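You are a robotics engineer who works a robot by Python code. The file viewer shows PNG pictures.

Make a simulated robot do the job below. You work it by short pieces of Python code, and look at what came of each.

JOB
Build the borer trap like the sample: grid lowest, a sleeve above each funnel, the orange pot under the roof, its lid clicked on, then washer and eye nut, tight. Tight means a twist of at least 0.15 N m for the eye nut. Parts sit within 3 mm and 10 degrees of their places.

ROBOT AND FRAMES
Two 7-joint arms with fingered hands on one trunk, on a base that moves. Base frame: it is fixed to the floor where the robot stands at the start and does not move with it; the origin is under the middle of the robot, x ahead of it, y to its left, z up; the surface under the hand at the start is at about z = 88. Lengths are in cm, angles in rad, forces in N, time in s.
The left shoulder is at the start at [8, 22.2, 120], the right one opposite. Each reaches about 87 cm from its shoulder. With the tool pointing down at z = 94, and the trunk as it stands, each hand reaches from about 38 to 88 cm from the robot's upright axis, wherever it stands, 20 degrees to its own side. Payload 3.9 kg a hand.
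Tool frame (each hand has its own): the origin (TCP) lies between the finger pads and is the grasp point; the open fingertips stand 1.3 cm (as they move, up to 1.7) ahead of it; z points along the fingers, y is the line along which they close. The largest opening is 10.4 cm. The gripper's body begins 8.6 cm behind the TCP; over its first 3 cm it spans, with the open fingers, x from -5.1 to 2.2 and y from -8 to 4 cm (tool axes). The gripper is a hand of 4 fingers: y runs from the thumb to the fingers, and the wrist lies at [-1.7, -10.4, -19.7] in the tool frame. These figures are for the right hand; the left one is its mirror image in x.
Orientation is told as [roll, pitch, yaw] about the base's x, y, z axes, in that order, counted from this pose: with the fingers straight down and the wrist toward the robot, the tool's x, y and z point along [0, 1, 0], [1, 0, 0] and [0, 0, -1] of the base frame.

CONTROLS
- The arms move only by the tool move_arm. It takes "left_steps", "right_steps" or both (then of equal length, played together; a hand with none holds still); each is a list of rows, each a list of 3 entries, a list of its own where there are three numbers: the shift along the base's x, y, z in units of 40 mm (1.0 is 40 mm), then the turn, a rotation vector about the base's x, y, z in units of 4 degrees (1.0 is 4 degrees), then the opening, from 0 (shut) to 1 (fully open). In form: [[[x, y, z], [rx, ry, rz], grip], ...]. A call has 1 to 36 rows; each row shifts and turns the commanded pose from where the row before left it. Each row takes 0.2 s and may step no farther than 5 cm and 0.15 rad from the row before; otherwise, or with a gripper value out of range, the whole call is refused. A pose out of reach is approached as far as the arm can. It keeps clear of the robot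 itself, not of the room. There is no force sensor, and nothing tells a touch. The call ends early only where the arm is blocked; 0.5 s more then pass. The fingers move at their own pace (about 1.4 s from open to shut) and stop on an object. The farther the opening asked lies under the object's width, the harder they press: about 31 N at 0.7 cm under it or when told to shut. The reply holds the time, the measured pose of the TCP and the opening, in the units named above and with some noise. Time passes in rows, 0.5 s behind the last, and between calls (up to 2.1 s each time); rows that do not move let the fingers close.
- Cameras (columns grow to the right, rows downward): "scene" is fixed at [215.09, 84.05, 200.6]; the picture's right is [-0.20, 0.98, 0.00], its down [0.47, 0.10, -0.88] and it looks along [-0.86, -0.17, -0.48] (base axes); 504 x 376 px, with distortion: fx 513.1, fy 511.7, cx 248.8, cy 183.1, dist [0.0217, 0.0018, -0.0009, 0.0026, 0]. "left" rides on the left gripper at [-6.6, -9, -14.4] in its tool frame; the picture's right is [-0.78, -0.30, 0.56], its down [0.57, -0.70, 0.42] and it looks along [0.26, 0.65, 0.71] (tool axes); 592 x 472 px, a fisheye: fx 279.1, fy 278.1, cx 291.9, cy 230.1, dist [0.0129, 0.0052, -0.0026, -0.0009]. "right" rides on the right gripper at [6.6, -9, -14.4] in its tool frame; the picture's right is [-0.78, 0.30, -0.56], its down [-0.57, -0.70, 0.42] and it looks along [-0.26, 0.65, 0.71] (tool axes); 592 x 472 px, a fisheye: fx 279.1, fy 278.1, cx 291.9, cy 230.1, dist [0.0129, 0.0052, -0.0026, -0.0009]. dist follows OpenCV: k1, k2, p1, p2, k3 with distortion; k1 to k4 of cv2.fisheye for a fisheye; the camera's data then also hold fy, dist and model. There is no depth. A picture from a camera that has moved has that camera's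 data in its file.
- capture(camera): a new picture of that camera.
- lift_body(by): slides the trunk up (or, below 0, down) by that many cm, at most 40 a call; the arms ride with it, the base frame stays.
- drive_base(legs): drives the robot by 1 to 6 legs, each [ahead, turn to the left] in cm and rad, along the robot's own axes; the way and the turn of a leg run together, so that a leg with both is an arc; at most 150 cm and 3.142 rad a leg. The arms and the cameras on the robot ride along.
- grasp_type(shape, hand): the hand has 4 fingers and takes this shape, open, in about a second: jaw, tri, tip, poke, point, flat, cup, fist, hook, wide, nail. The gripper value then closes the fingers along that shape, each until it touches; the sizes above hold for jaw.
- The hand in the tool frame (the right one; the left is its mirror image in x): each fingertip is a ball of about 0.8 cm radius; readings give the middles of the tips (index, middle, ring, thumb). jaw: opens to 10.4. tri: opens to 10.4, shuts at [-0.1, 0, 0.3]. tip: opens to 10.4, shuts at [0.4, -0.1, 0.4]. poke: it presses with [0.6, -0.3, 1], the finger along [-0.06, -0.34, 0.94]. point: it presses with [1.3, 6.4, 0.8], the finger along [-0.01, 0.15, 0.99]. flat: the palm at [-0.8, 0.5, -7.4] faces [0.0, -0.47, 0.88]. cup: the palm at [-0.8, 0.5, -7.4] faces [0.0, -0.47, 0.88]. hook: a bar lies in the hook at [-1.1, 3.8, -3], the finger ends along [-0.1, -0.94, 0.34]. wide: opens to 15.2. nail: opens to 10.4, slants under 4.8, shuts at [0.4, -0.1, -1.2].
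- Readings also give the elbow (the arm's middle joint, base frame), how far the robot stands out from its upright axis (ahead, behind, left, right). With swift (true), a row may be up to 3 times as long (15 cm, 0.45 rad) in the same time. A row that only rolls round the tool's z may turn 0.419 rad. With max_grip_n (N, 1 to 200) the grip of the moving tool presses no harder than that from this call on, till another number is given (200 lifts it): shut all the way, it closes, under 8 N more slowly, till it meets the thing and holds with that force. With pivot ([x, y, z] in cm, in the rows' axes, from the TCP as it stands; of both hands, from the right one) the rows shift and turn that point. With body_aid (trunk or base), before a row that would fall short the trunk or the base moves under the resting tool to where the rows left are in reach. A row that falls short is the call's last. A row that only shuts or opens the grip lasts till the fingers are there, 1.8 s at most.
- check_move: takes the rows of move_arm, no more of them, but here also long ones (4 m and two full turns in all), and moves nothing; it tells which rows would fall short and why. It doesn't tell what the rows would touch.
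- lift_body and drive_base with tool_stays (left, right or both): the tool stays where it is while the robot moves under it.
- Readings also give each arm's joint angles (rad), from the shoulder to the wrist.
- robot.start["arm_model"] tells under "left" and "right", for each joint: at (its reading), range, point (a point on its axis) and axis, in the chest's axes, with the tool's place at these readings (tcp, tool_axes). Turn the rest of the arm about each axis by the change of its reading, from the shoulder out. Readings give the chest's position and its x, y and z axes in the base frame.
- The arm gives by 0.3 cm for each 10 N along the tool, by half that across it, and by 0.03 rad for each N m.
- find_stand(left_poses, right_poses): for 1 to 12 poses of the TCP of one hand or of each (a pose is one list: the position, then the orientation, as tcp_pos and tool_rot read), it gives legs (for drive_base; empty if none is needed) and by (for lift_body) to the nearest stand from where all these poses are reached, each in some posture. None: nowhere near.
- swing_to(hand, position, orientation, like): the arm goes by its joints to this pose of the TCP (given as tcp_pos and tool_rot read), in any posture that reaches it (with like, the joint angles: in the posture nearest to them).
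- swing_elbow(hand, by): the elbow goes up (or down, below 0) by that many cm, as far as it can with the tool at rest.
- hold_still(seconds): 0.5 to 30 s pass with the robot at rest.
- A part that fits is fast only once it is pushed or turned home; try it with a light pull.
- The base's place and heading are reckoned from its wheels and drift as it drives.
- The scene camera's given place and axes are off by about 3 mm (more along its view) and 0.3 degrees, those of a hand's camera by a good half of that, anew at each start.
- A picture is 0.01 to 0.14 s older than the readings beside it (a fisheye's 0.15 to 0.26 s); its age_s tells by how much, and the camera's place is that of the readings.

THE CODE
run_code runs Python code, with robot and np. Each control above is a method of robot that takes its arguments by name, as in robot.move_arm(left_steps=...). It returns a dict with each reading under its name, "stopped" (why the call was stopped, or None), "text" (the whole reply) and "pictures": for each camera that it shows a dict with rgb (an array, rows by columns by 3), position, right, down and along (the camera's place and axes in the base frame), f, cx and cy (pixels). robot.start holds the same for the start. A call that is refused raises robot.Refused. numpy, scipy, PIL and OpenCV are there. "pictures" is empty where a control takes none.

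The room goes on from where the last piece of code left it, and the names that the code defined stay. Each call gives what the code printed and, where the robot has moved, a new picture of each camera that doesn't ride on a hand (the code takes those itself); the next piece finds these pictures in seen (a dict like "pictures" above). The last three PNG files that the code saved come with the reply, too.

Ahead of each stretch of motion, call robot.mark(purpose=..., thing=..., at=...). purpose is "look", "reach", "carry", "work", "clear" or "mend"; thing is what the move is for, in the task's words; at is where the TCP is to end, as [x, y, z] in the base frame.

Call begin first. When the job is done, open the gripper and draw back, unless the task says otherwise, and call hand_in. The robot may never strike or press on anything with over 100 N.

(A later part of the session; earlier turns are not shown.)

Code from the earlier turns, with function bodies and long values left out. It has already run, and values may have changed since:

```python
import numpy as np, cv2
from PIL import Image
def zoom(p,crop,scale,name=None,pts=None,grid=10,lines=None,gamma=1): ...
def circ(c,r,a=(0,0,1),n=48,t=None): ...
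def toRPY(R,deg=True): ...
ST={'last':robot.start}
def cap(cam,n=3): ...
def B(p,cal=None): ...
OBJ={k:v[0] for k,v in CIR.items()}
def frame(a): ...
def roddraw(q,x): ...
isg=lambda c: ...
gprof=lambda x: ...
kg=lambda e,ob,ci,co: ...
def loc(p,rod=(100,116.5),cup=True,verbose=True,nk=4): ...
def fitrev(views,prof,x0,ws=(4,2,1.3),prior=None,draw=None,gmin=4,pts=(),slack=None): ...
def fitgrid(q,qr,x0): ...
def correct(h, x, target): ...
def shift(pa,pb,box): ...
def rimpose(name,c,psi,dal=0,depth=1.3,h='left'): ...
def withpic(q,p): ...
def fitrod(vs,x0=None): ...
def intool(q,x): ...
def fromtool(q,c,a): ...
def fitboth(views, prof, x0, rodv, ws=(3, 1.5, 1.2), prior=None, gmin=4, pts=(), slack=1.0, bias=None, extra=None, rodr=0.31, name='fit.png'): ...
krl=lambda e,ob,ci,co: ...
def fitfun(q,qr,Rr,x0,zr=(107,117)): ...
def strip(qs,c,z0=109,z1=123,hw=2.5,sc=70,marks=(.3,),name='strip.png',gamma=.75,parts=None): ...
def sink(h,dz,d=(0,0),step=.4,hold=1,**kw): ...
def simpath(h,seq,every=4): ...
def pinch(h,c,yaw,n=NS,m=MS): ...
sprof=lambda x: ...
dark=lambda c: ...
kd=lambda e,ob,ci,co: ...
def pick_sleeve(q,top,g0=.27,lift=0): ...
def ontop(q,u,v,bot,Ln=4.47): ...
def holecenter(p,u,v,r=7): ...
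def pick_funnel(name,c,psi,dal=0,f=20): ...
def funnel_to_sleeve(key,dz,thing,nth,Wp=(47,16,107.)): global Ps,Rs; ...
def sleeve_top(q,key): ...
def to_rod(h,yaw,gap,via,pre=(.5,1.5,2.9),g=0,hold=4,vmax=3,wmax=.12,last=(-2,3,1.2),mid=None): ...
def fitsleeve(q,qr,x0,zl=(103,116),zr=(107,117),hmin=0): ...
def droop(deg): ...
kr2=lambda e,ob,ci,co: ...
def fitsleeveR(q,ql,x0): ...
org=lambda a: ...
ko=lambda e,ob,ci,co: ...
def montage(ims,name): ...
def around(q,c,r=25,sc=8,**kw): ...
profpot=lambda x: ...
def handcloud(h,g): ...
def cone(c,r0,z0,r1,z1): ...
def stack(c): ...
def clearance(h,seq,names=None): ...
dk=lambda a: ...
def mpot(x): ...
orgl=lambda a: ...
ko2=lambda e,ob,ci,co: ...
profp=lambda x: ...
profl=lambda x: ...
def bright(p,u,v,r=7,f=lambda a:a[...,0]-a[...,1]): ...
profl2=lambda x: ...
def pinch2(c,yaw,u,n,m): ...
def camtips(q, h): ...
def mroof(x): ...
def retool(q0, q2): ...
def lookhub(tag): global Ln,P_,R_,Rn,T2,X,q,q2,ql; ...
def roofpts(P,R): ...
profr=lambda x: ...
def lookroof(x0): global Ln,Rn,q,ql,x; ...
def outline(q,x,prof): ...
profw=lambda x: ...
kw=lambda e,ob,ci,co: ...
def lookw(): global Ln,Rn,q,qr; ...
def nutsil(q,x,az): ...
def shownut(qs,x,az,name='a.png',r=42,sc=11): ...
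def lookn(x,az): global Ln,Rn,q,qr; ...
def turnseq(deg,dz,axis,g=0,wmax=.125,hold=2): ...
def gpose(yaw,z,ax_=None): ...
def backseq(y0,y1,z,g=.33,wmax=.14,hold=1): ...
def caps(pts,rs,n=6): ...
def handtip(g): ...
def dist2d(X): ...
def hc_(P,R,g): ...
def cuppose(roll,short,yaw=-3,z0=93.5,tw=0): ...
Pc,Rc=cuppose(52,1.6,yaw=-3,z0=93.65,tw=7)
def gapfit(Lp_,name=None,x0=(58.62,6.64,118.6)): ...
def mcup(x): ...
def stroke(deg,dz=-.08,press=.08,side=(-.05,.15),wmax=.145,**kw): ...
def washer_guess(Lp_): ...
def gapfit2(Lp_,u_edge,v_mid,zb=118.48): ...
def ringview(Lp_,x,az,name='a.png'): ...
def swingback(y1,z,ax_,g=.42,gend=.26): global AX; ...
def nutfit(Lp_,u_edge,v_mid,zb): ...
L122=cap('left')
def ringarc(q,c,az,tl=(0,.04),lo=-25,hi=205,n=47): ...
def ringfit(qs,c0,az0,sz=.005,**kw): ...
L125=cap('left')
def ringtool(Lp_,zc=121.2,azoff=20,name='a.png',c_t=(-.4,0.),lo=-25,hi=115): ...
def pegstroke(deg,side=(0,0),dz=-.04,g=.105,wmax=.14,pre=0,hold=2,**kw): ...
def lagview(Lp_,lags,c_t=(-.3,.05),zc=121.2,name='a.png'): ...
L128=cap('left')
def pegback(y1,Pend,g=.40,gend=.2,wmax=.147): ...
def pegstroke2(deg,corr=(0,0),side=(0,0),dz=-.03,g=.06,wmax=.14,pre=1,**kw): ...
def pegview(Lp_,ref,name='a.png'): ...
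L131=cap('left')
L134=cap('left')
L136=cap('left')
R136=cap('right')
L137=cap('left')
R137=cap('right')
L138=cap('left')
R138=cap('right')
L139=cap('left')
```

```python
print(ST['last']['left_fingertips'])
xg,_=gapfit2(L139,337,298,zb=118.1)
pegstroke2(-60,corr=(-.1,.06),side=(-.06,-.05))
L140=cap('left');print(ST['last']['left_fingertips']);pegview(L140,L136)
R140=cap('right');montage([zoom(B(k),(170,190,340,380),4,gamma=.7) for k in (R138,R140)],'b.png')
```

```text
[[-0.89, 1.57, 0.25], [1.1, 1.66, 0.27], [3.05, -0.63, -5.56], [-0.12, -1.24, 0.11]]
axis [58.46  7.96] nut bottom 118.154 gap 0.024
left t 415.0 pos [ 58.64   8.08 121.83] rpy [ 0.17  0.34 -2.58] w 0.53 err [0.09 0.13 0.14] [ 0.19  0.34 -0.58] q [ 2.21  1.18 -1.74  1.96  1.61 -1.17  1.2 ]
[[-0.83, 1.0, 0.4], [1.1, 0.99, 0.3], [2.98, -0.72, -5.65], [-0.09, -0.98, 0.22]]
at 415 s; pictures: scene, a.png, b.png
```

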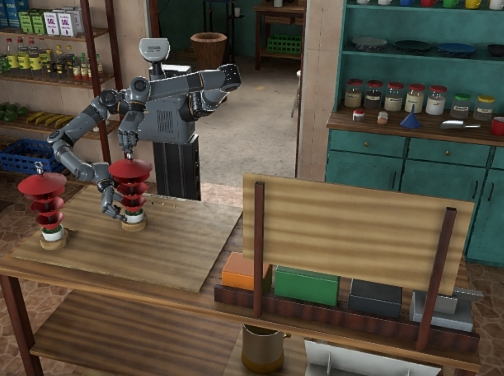

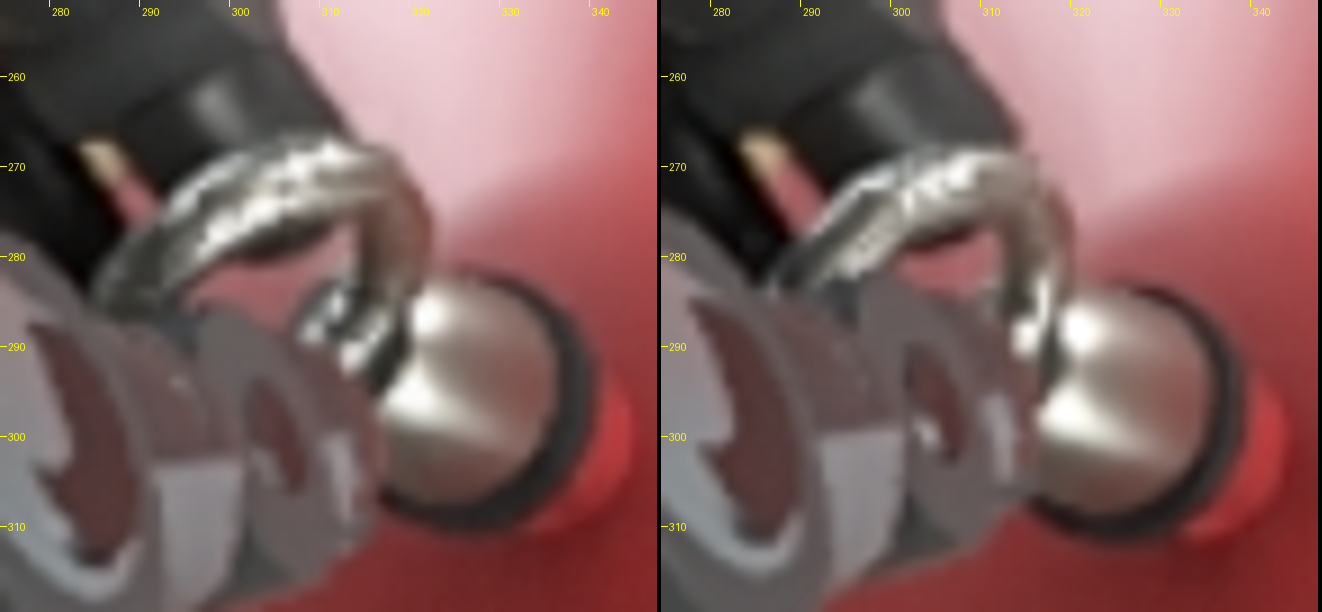

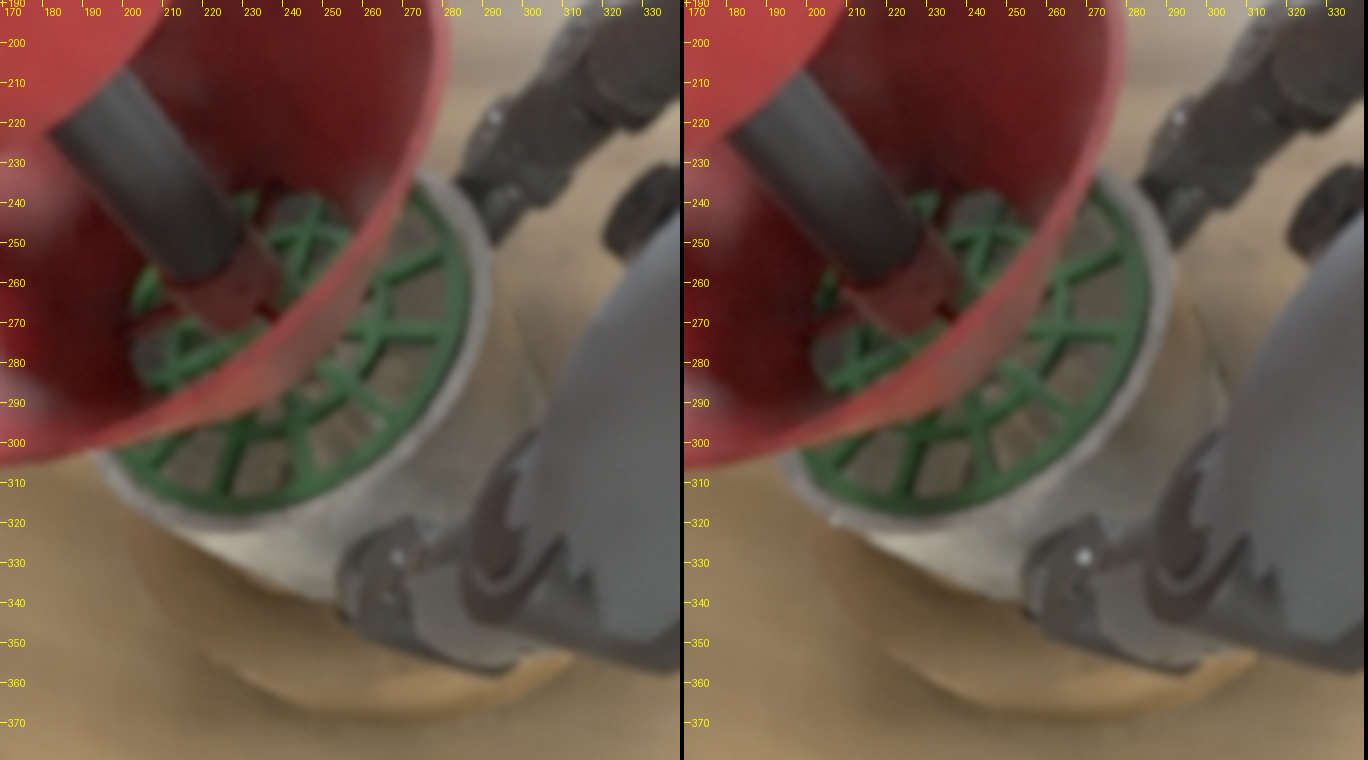

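```python
pegstroke2(-60,side=(-.03,-.1),pre=0)
L141=cap('left');print(ST['last']['left_fingertips']);pegview(L141,L140)
R141=cap('right');montage([zoom(B(k),(170,190,340,380),4,gamma=.7) for k in (R140,R141)],'b.png')
```

```text
left t 417.3 pos [ 59.01   7.73 121.75] rpy [  0.23   0.   -62.74] w 0.54 err [0.23 0.04 0.09] [ 0.11 -0.2  -0.74] q [ 1.93  1.19 -1.43  1.68  2.17 -1.09 -0.21]
[[-0.83, 1.0, 0.4], [1.1, 0.99, 0.3], [2.96, -0.64, -5.66], [0.0, -1.11, 0.25]]
at 417 s; pictures: scene, a.png, b.png
```

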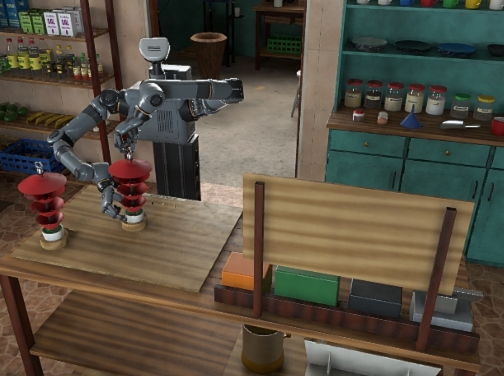

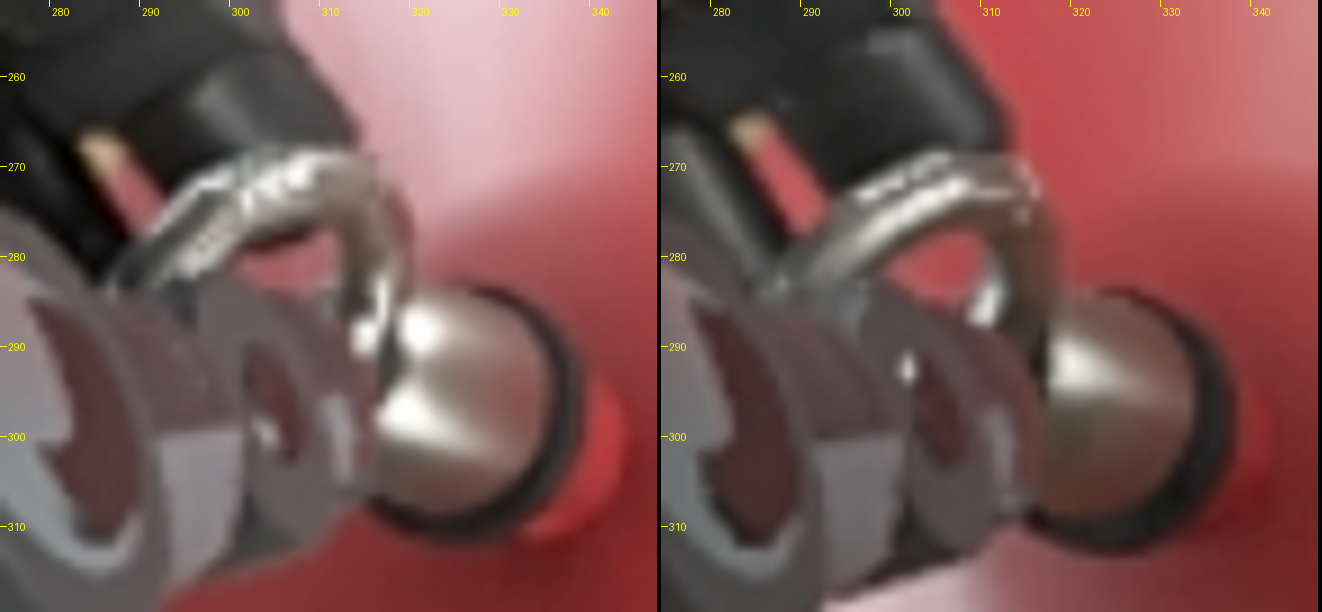

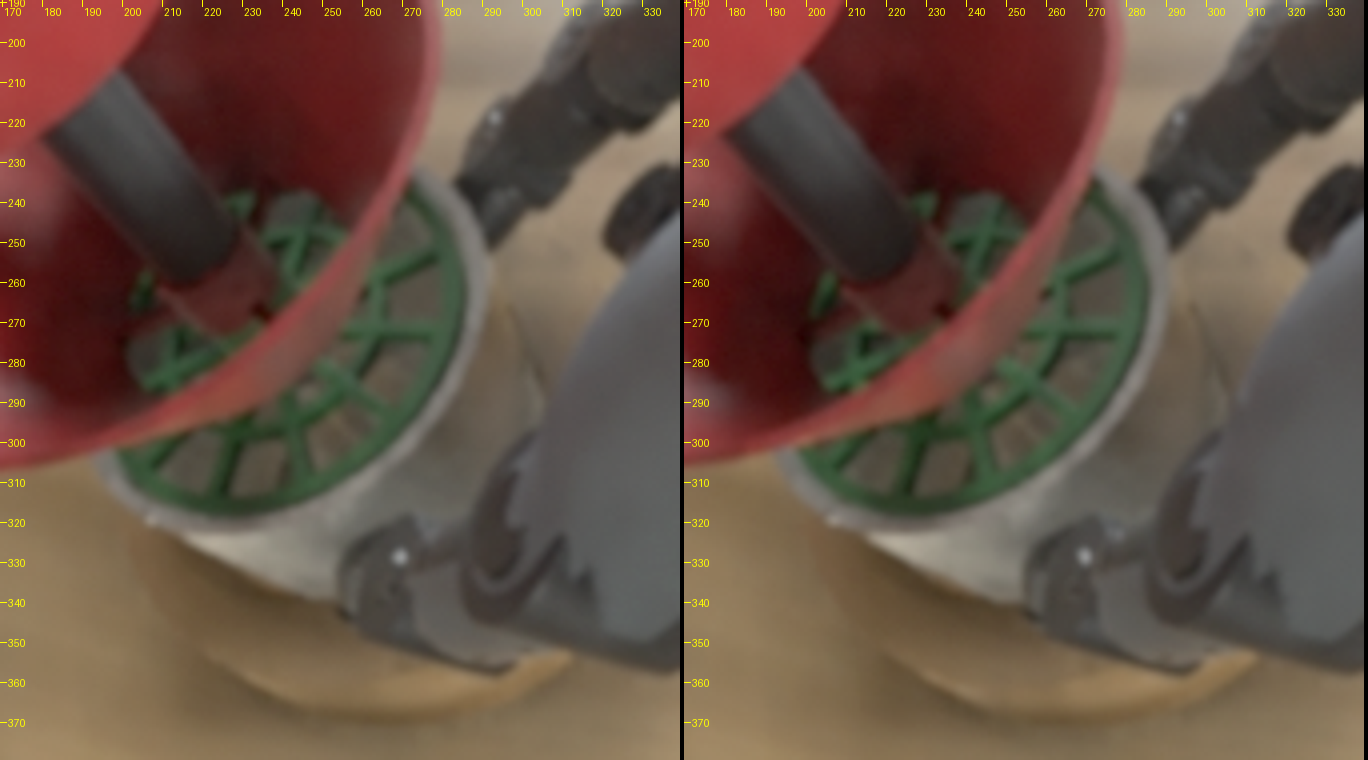

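```python
pegstroke2(-60,side=(-.12,.06),pre=0)
L142=cap('left');print(ST['last']['left_fingertips']);pegview(L142,L138)
R142=cap('right');montage([zoom(B(k),(170,190,340,380),4,gamma=.7) for k in (R141,R142)],'b.png')
```

```text
left t 419.5 pos [ 58.63   7.5  121.75] rpy [   0.23   -0.17 -122.73] w 0.54 err [-0.02  0.05  0.12] [-0.27 -0.1  -0.73] q [ 1.8   0.78 -1.17  1.01  2.42 -1.8  -1.28]
[[-0.83, 1.0, 0.4], [1.1, 0.99, 0.3], [2.96, -0.64, -5.66], [0.0, -1.11, 0.25]]
at 420 s; pictures: scene, a.png, b.png
```

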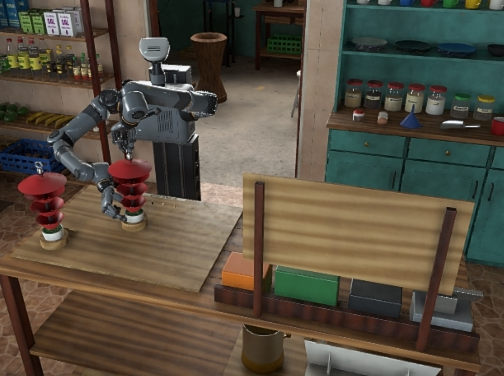

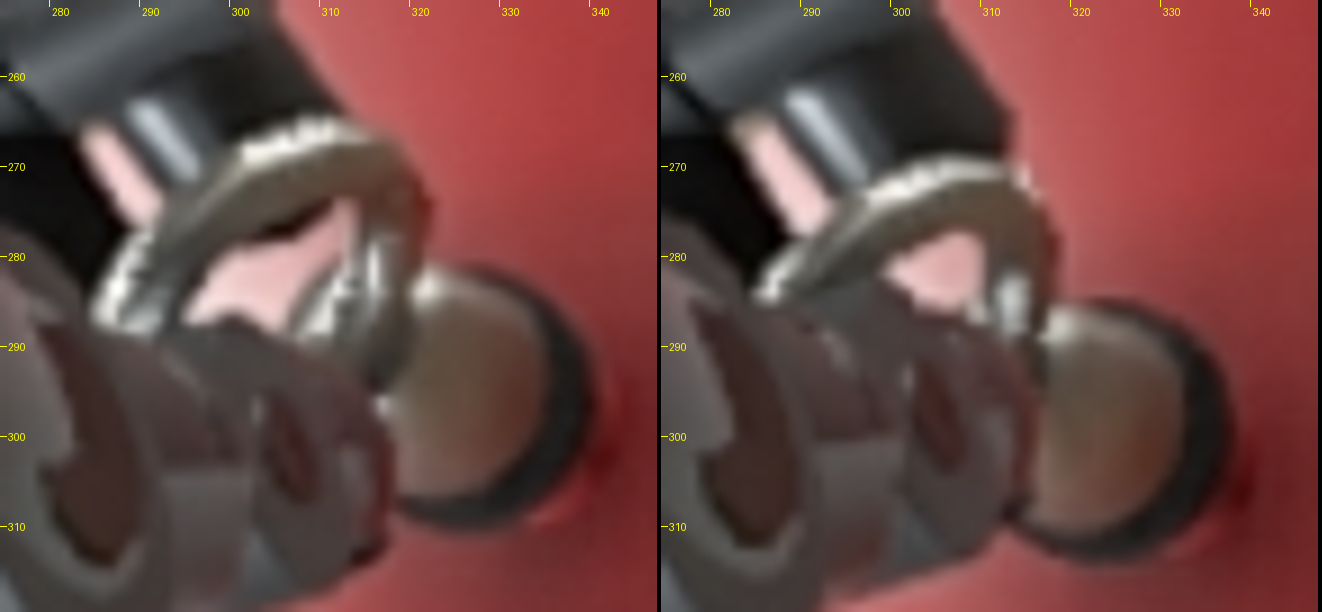

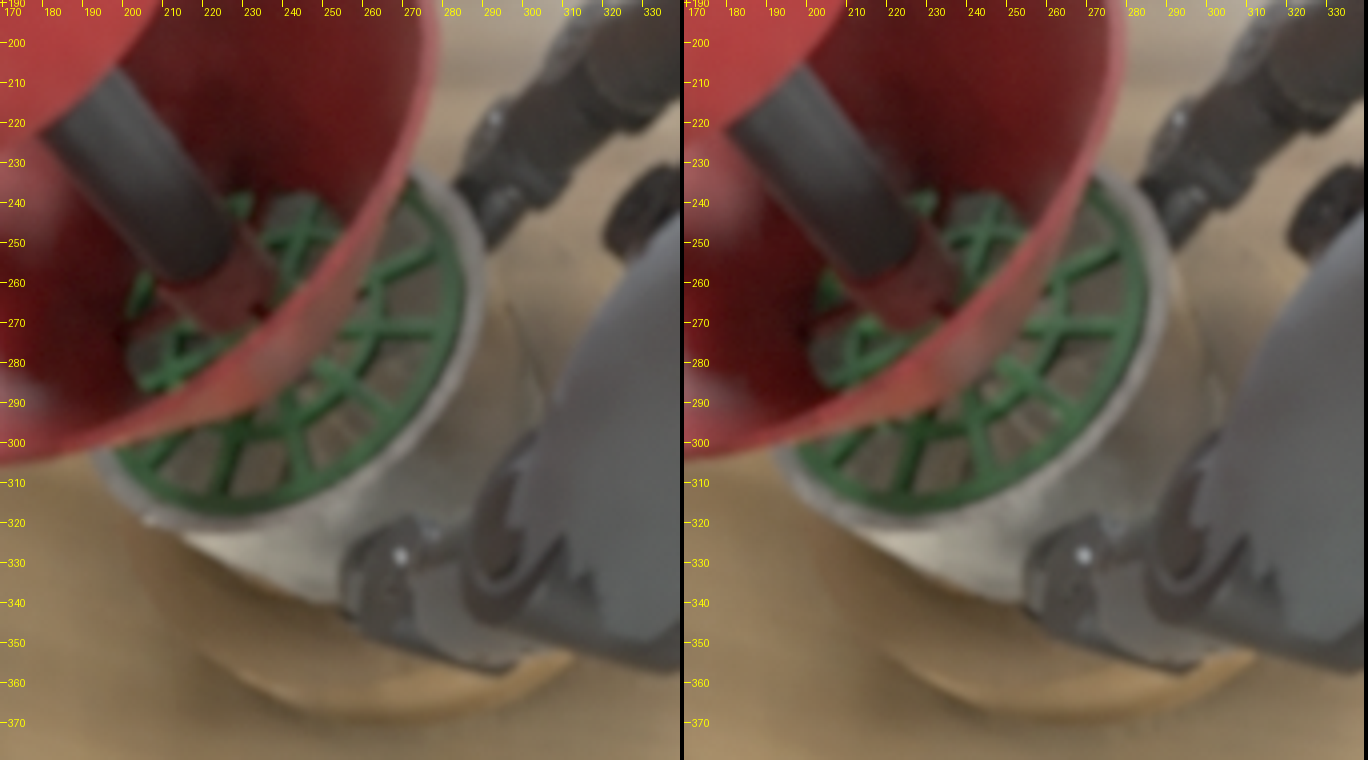

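```python
ims=[];ims2=[]
for k,(ue,vm) in zip((L122,L128,L131,L134,L138,L142),((341.5,297),(339.5,296),(340.7,295),(338,299),(340.7,296),(338.3,299))):
    x,im=gapfit2(k,ue,vm,zb=118.3);q=B(k)
    ims.append(around(q,x[:3],17,8,lines=[circ(x[:3],.87),circ(np.r_[x[3:5],117.78],1.1)],gamma=.6,grid=0))
    ims2.append(around(q,x[:3],17,8,gamma=.6,grid=0))
out=Image.new('RGB',(276*6,276*2))
for i in range(6):out.paste(ims[i],(276*i,0));out.paste(ims2[i],(276*i,276))
out.save('a.png')
S142=cap('scene',16);qs=B(S142)
montage([around(qs,[58.6,7.7,119.5],16,20,gamma=.8),around(qs,[75.85,-17.6,119.5],16,20,gamma=.8)],'b.png')
```

```text
axis [58.52  7.75] nut bottom 118.502 gap 0.372
axis [58.64  7.6 ] nut bottom 118.45 gap 0.32
axis [58.38  7.57] nut bottom 118.334 gap 0.204
axis [58.91  7.68] nut bottom 118.262 gap 0.132
axis [58.36  7.57] nut bottom 118.229 gap 0.099
axis [58.6   7.67] nut bottom 118.202 gap 0.072
at 420 s; pictures: a.png, b.png
```

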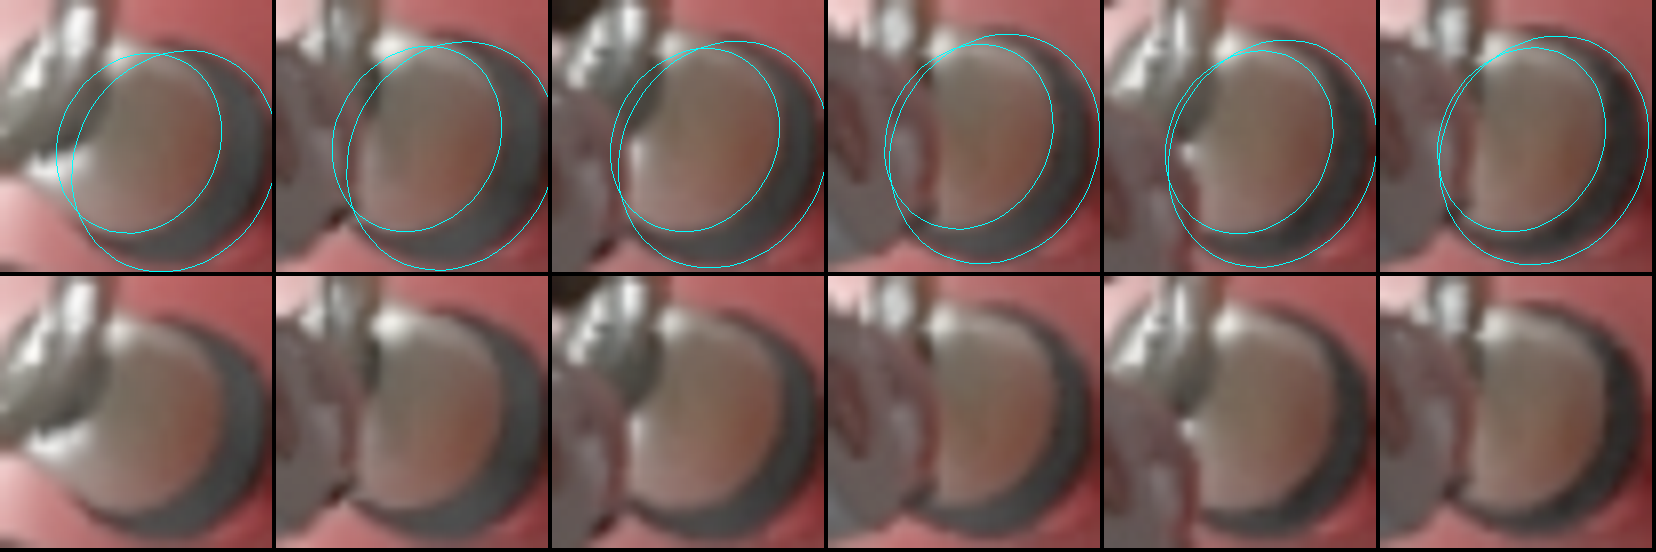

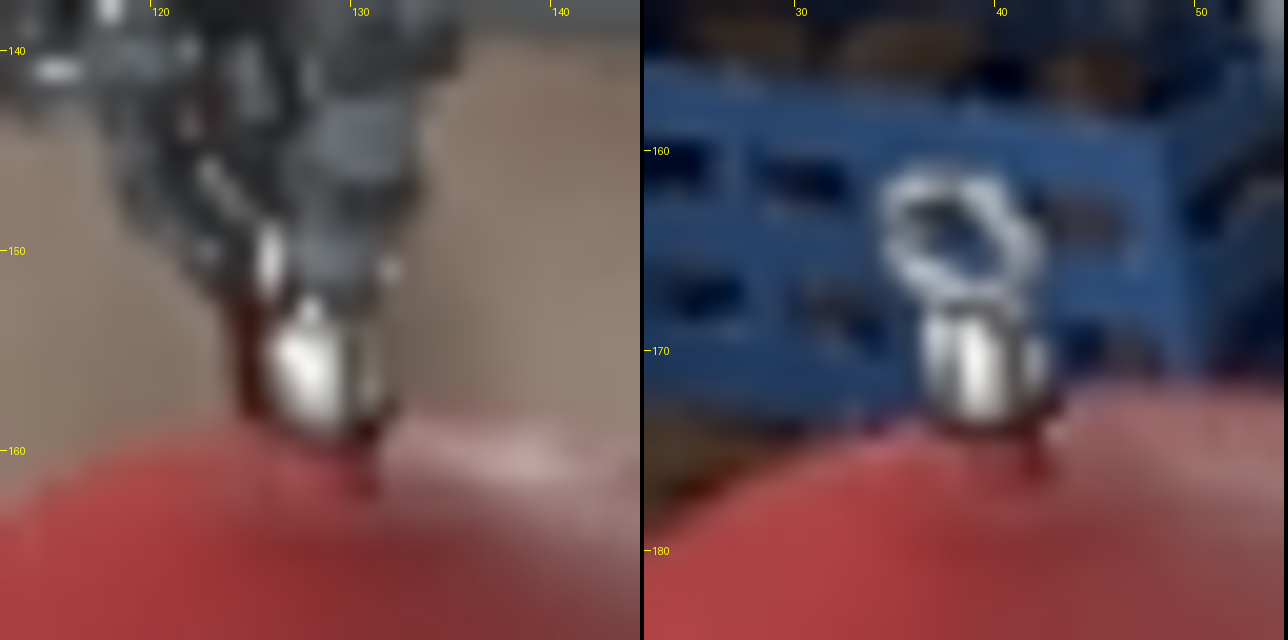

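```python
pegback(60,[58.38,7.83,121.68])
L143=cap('left');print(ST['last']['left_fingertips']);pegview(L143,L125)
```

```text
rows 25 every row is in reach
left fingertips at the last pose, as now bent (base frame): [[59.6, 8.3, 121.4], [57.9, 9.2, 121.5], [55.5, 8.8, 127.4], [57.8, 7.0, 121.5]]
left t 425.0 pos [ 58.34   7.89 121.93] rpy [-0.11  0.   59.36] w 2.12 err [-0.04  0.06  0.25] [-0.06 -0.1  -0.64] q [ 2.33  0.79 -1.85  1.65  1.82 -1.71  2.13]
[[-0.85, 1.78, 0.38], [1.03, 1.68, 0.33], [2.97, -0.69, -5.38], [0.01, -1.91, 0.27]]
at 425 s; pictures: scene, a.png
```

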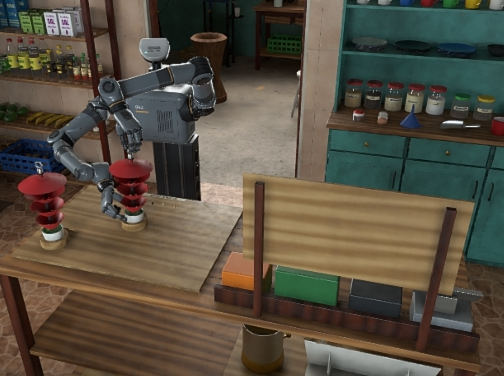

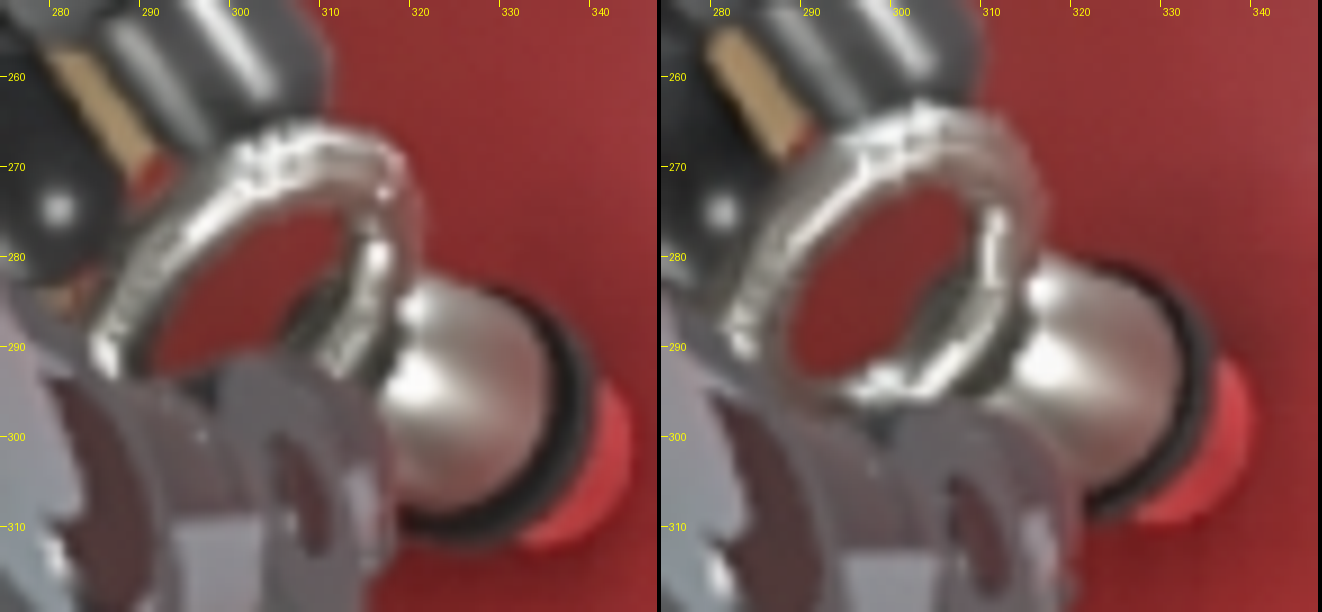

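```python
print(ST['last']['right_fingertips'],ST['last']['right_gripper_width'])
xg,_=gapfit2(L143,336.3,294,zb=118.05)
pegstroke2(-62,corr=(.06,.2),side=(-.06,-.05))
L144=cap('left');print(ST['last']['left_fingertips']);pegview(L144,L140)
R144=cap('right');montage([zoom(B(k),(170,190,340,380),4,gamma=.7) for k in (R142,R144)],'b.png')
```

```text
[[0.91, 2.96, 0.37], [-1.1, -0.19, -5.71], [-3.02, -0.49, -6.36], [-0.16, -3.58, 0.3]] 4.9
axis [58.55  8.16] nut bottom 118.032 gap -0.098
left t 427.7 pos [ 58.58   8.12 121.77] rpy [ 0.   -0.23 -2.52] w 0.31 err [-0.07 -0.01  0.12] [-0.01 -0.23 -0.52] q [ 2.21  1.18 -1.75  1.97  1.6  -1.16  1.21]
[[-0.92, 0.97, 0.37], [1.08, 0.67, 0.32], [3.0, -0.6, -5.92], [0.04, -0.99, 0.29]]
at 428 s; pictures: scene, a.png, b.png
```

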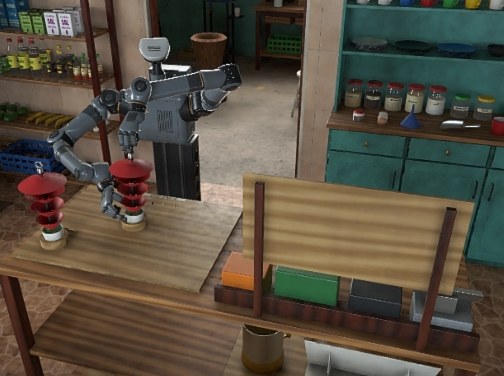

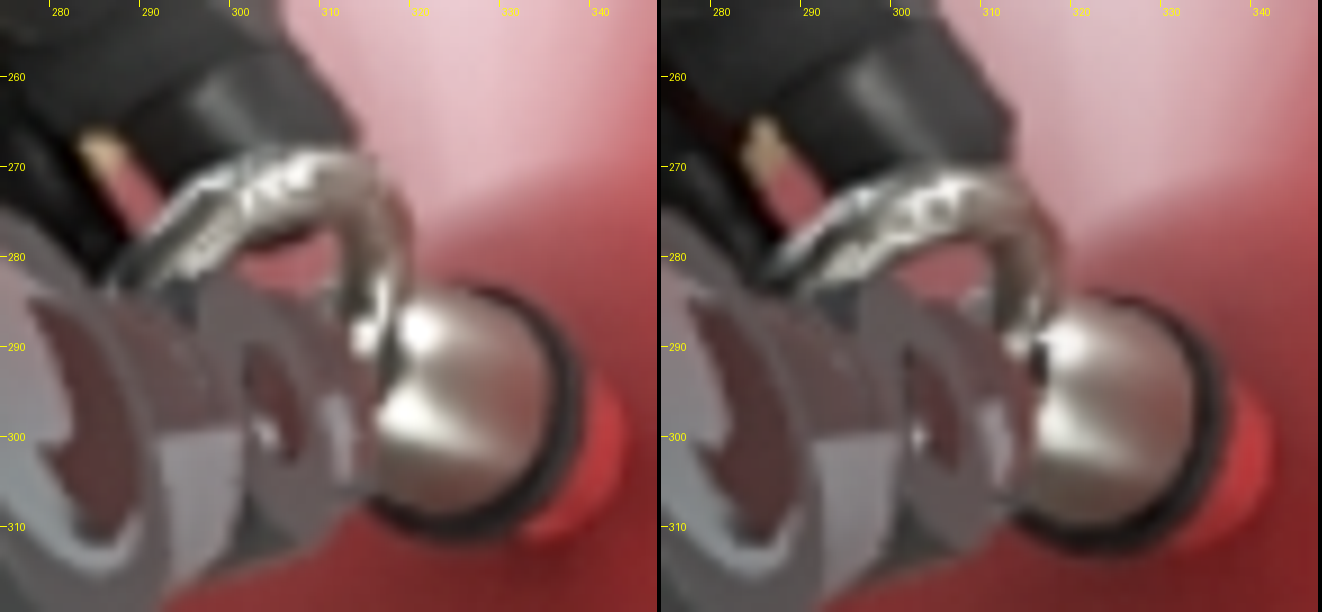

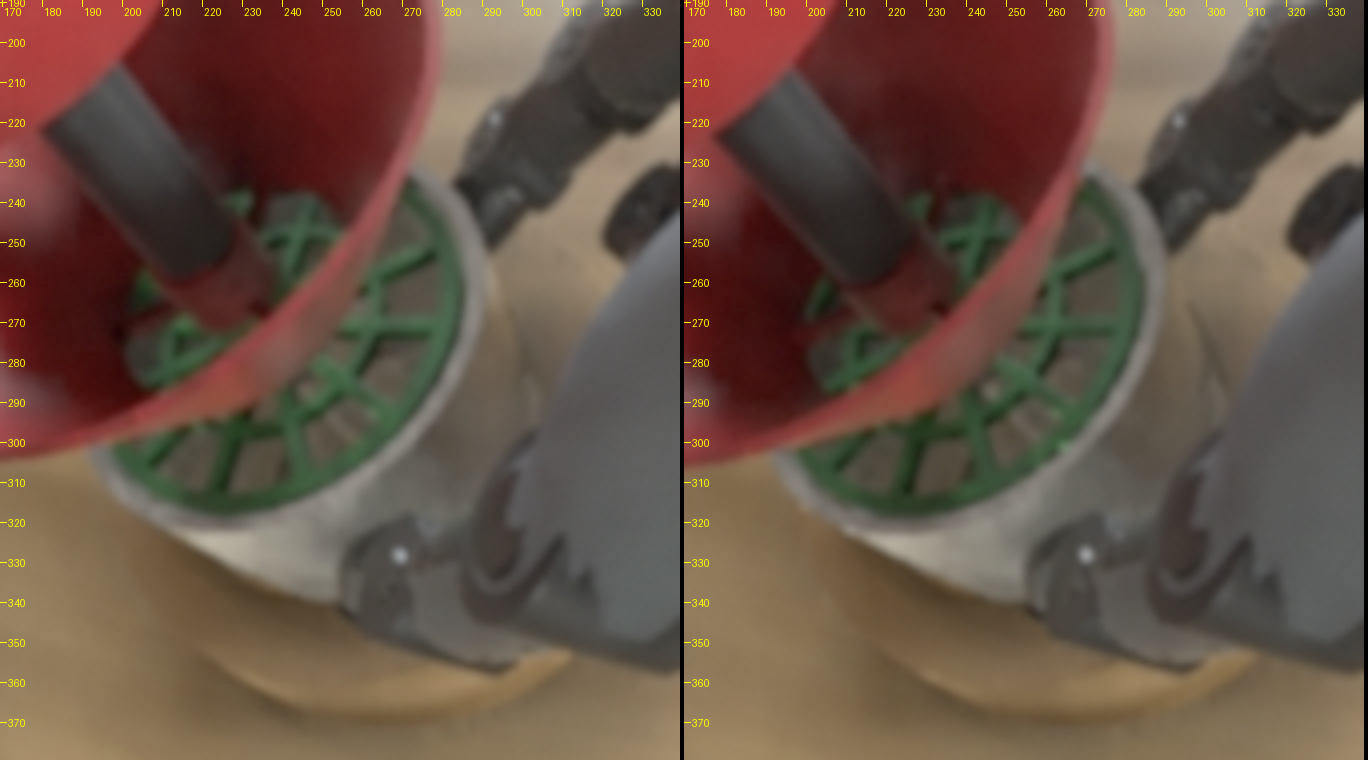

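```python
pegstroke2(-60,side=(-.08,-.05),pre=0)
L145=cap('left');print(ST['last']['left_fingertips'],ST['last']['right_gripper_width']);pegview(L145,L141)
R145=cap('right');montage([zoom(B(k),(170,190,340,380),4,gamma=.7) for k in (R144,R145)],'b.png')
```

```text
left t 430.1 pos [ 58.9    8.05 121.78] rpy [  0.11   0.11 -62.91] w 0.39 err [0.08 0.13 0.16] [ 0.15 -0.05 -0.91] q [ 1.93  1.2  -1.44  1.67  2.19 -1.09 -0.22]
[[-0.8, 1.2, 0.41], [1.08, 0.67, 0.32], [2.94, -0.76, -5.6], [0.03, -1.21, 0.3]] 4.87
at 430 s; pictures: scene, a.png, b.png
```

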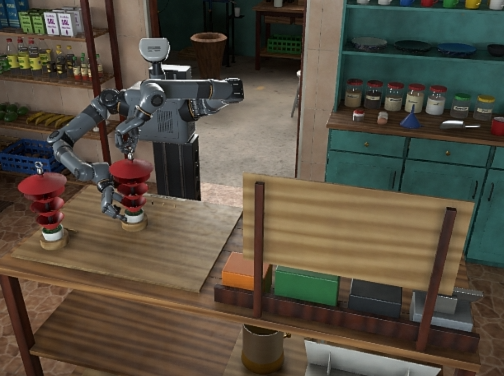

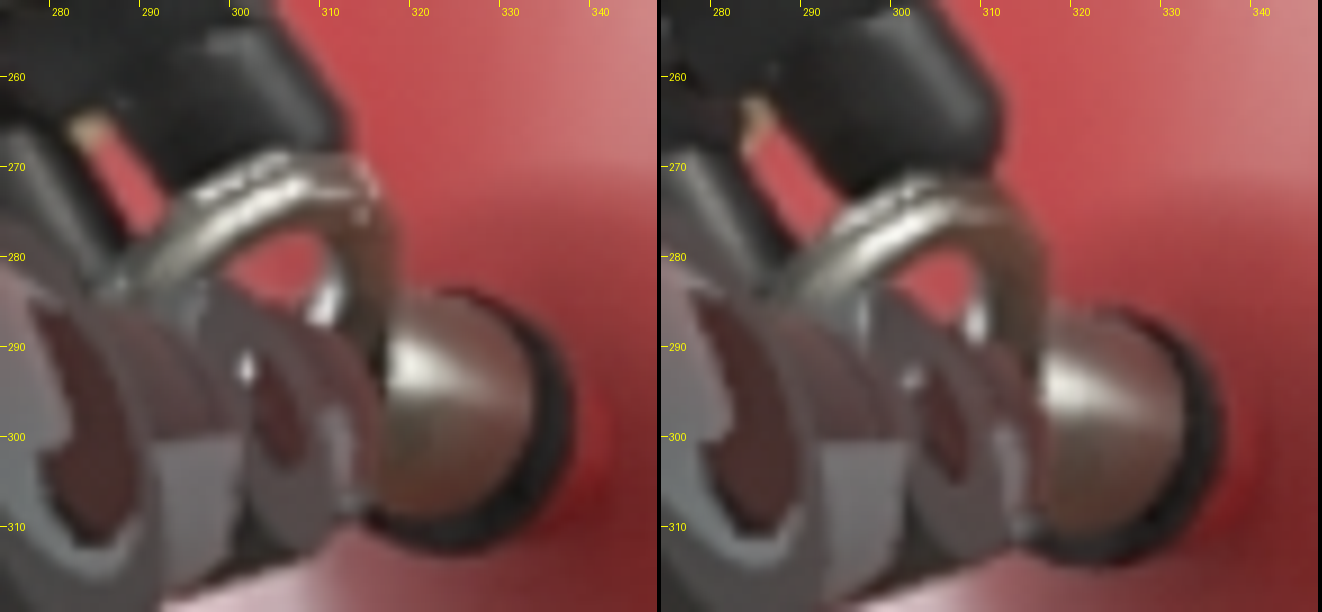

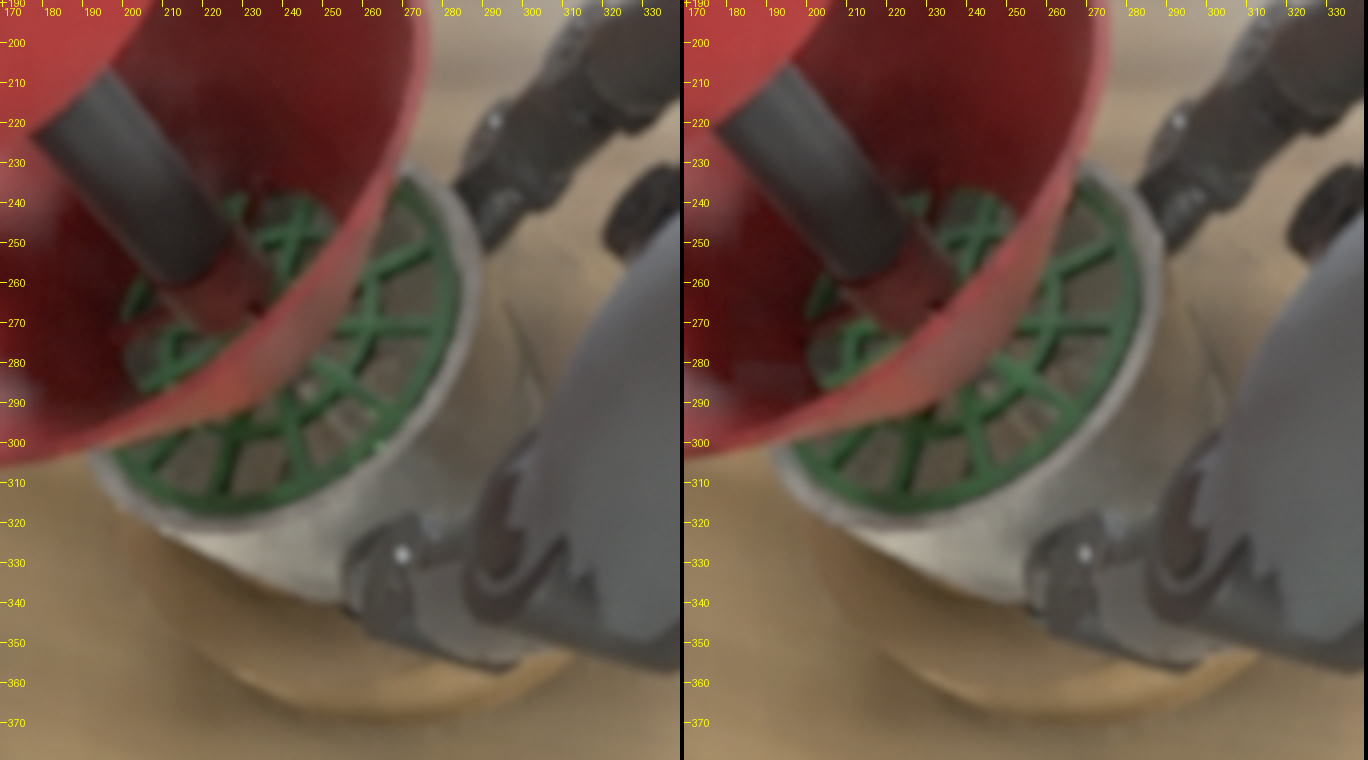

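```python
pegstroke2(-60,side=(-.05,.18),pre=0)
L146=cap('left');print(ST['last']['left_fingertips'],ST['last']['right_gripper_width']);pegview(L146,L142)
R146=cap('right');montage([zoom(B(k),(170,190,340,380),4,gamma=.7) for k in (R145,R146)],'b.png')
```

```text
left t 432.5 pos [ 58.78   7.82 121.87] rpy [   0.34    0.06 -122.96] w 0.39 err [0.02 0.02 0.28] [-0.14 -0.32 -0.96] q [ 1.81  0.78 -1.18  1.    2.42 -1.81 -1.29]
[[-0.79, 1.1, 0.33], [1.06, 0.84, 0.42], [2.94, -0.76, -5.6], [-0.03, -1.06, 0.29]] 4.86
at 432 s; pictures: scene, a.png, b.png
```

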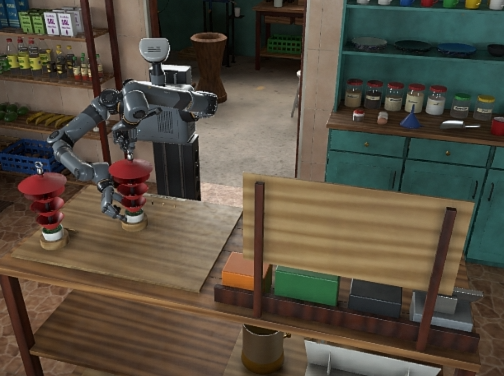

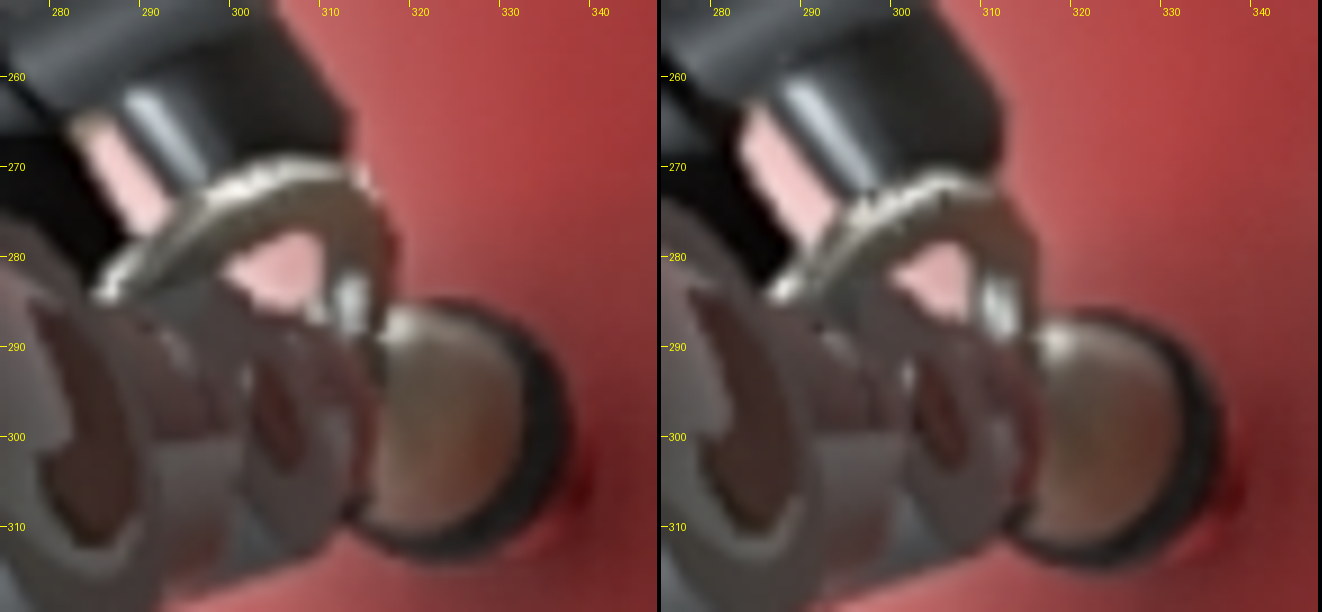

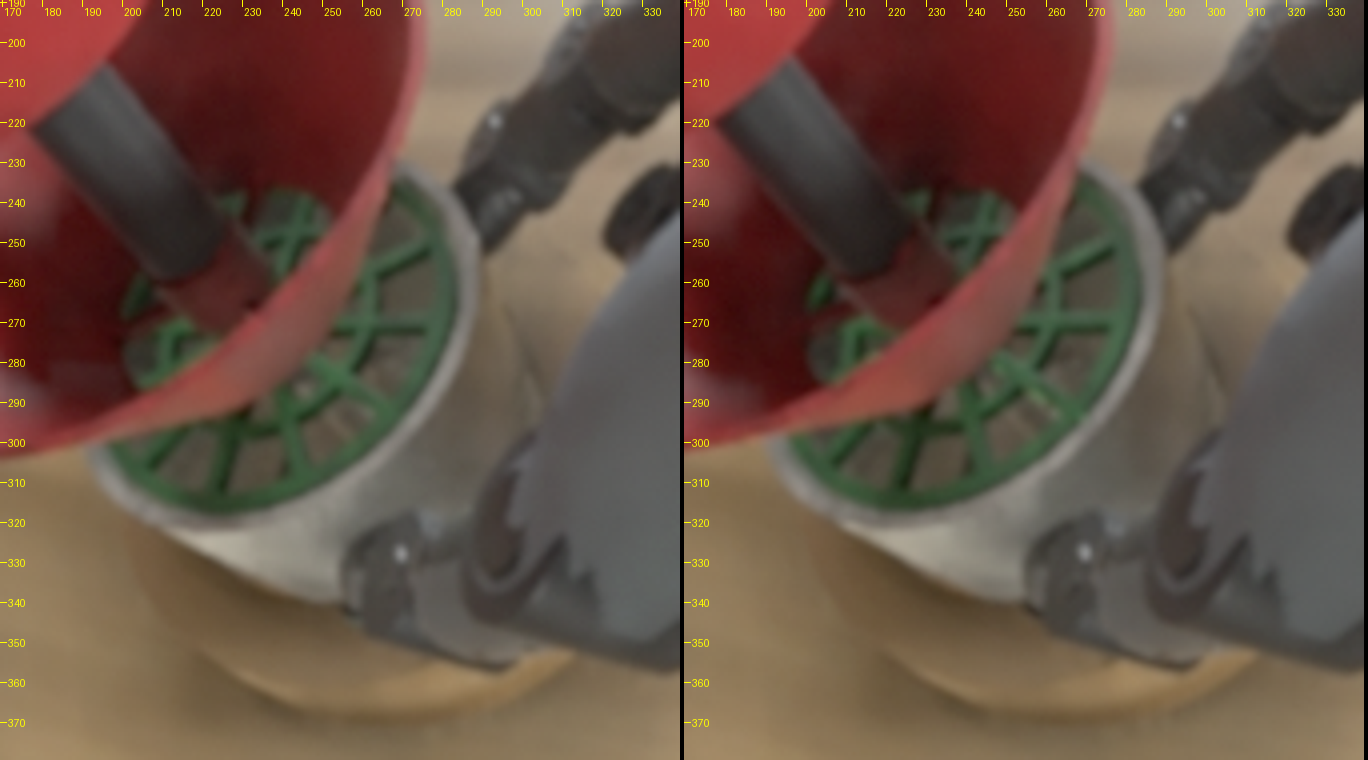

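```python
xg,ig=gapfit2(L146,337.2,300,zb=118.15)
print(OBJ, Pc,toRPY(Rc))
q=B(R146);print(q['right'],q['down'],q['along'],q['position'])
Image.fromarray(R146['rgb']).resize((1184,944),Image.BICUBIC).save('a.png')
S146=cap('scene',8);zoom(B(S146),(10,130,170,260),7,name='b.png',gamma=.8)
```

```text
axis [58.84  8.01] nut bottom 118.144 gap 0.014
{'med': array([57.48, 28.51, 92.8 ,  5.79]), 'large': array([79.94,  8.15, 92.71,  6.76]), 'small': array([42.95, 35.52, 92.59,  4.79]), 'roof': array([ 49.56, -12.92,  89.06,   7.98]), 'sroof': array([ 75.85, -17.59, 114.14,   7.94]), 'cup': array([58.71,  6.67, 95.02,  3.82,  3.35]), 'rod': array([58.68,  6.69, 58.66,  6.64,  0.32])} [58.46  4.48 93.36] [51.79  5.51 -7.32]
[ 0.15 -0.94 -0.29] [-0.77  0.07 -0.64] [ 0.62  0.32 -0.72] [ 50.37  -2.44 108.52]
at 432 s; pictures: a.png, b.png
```

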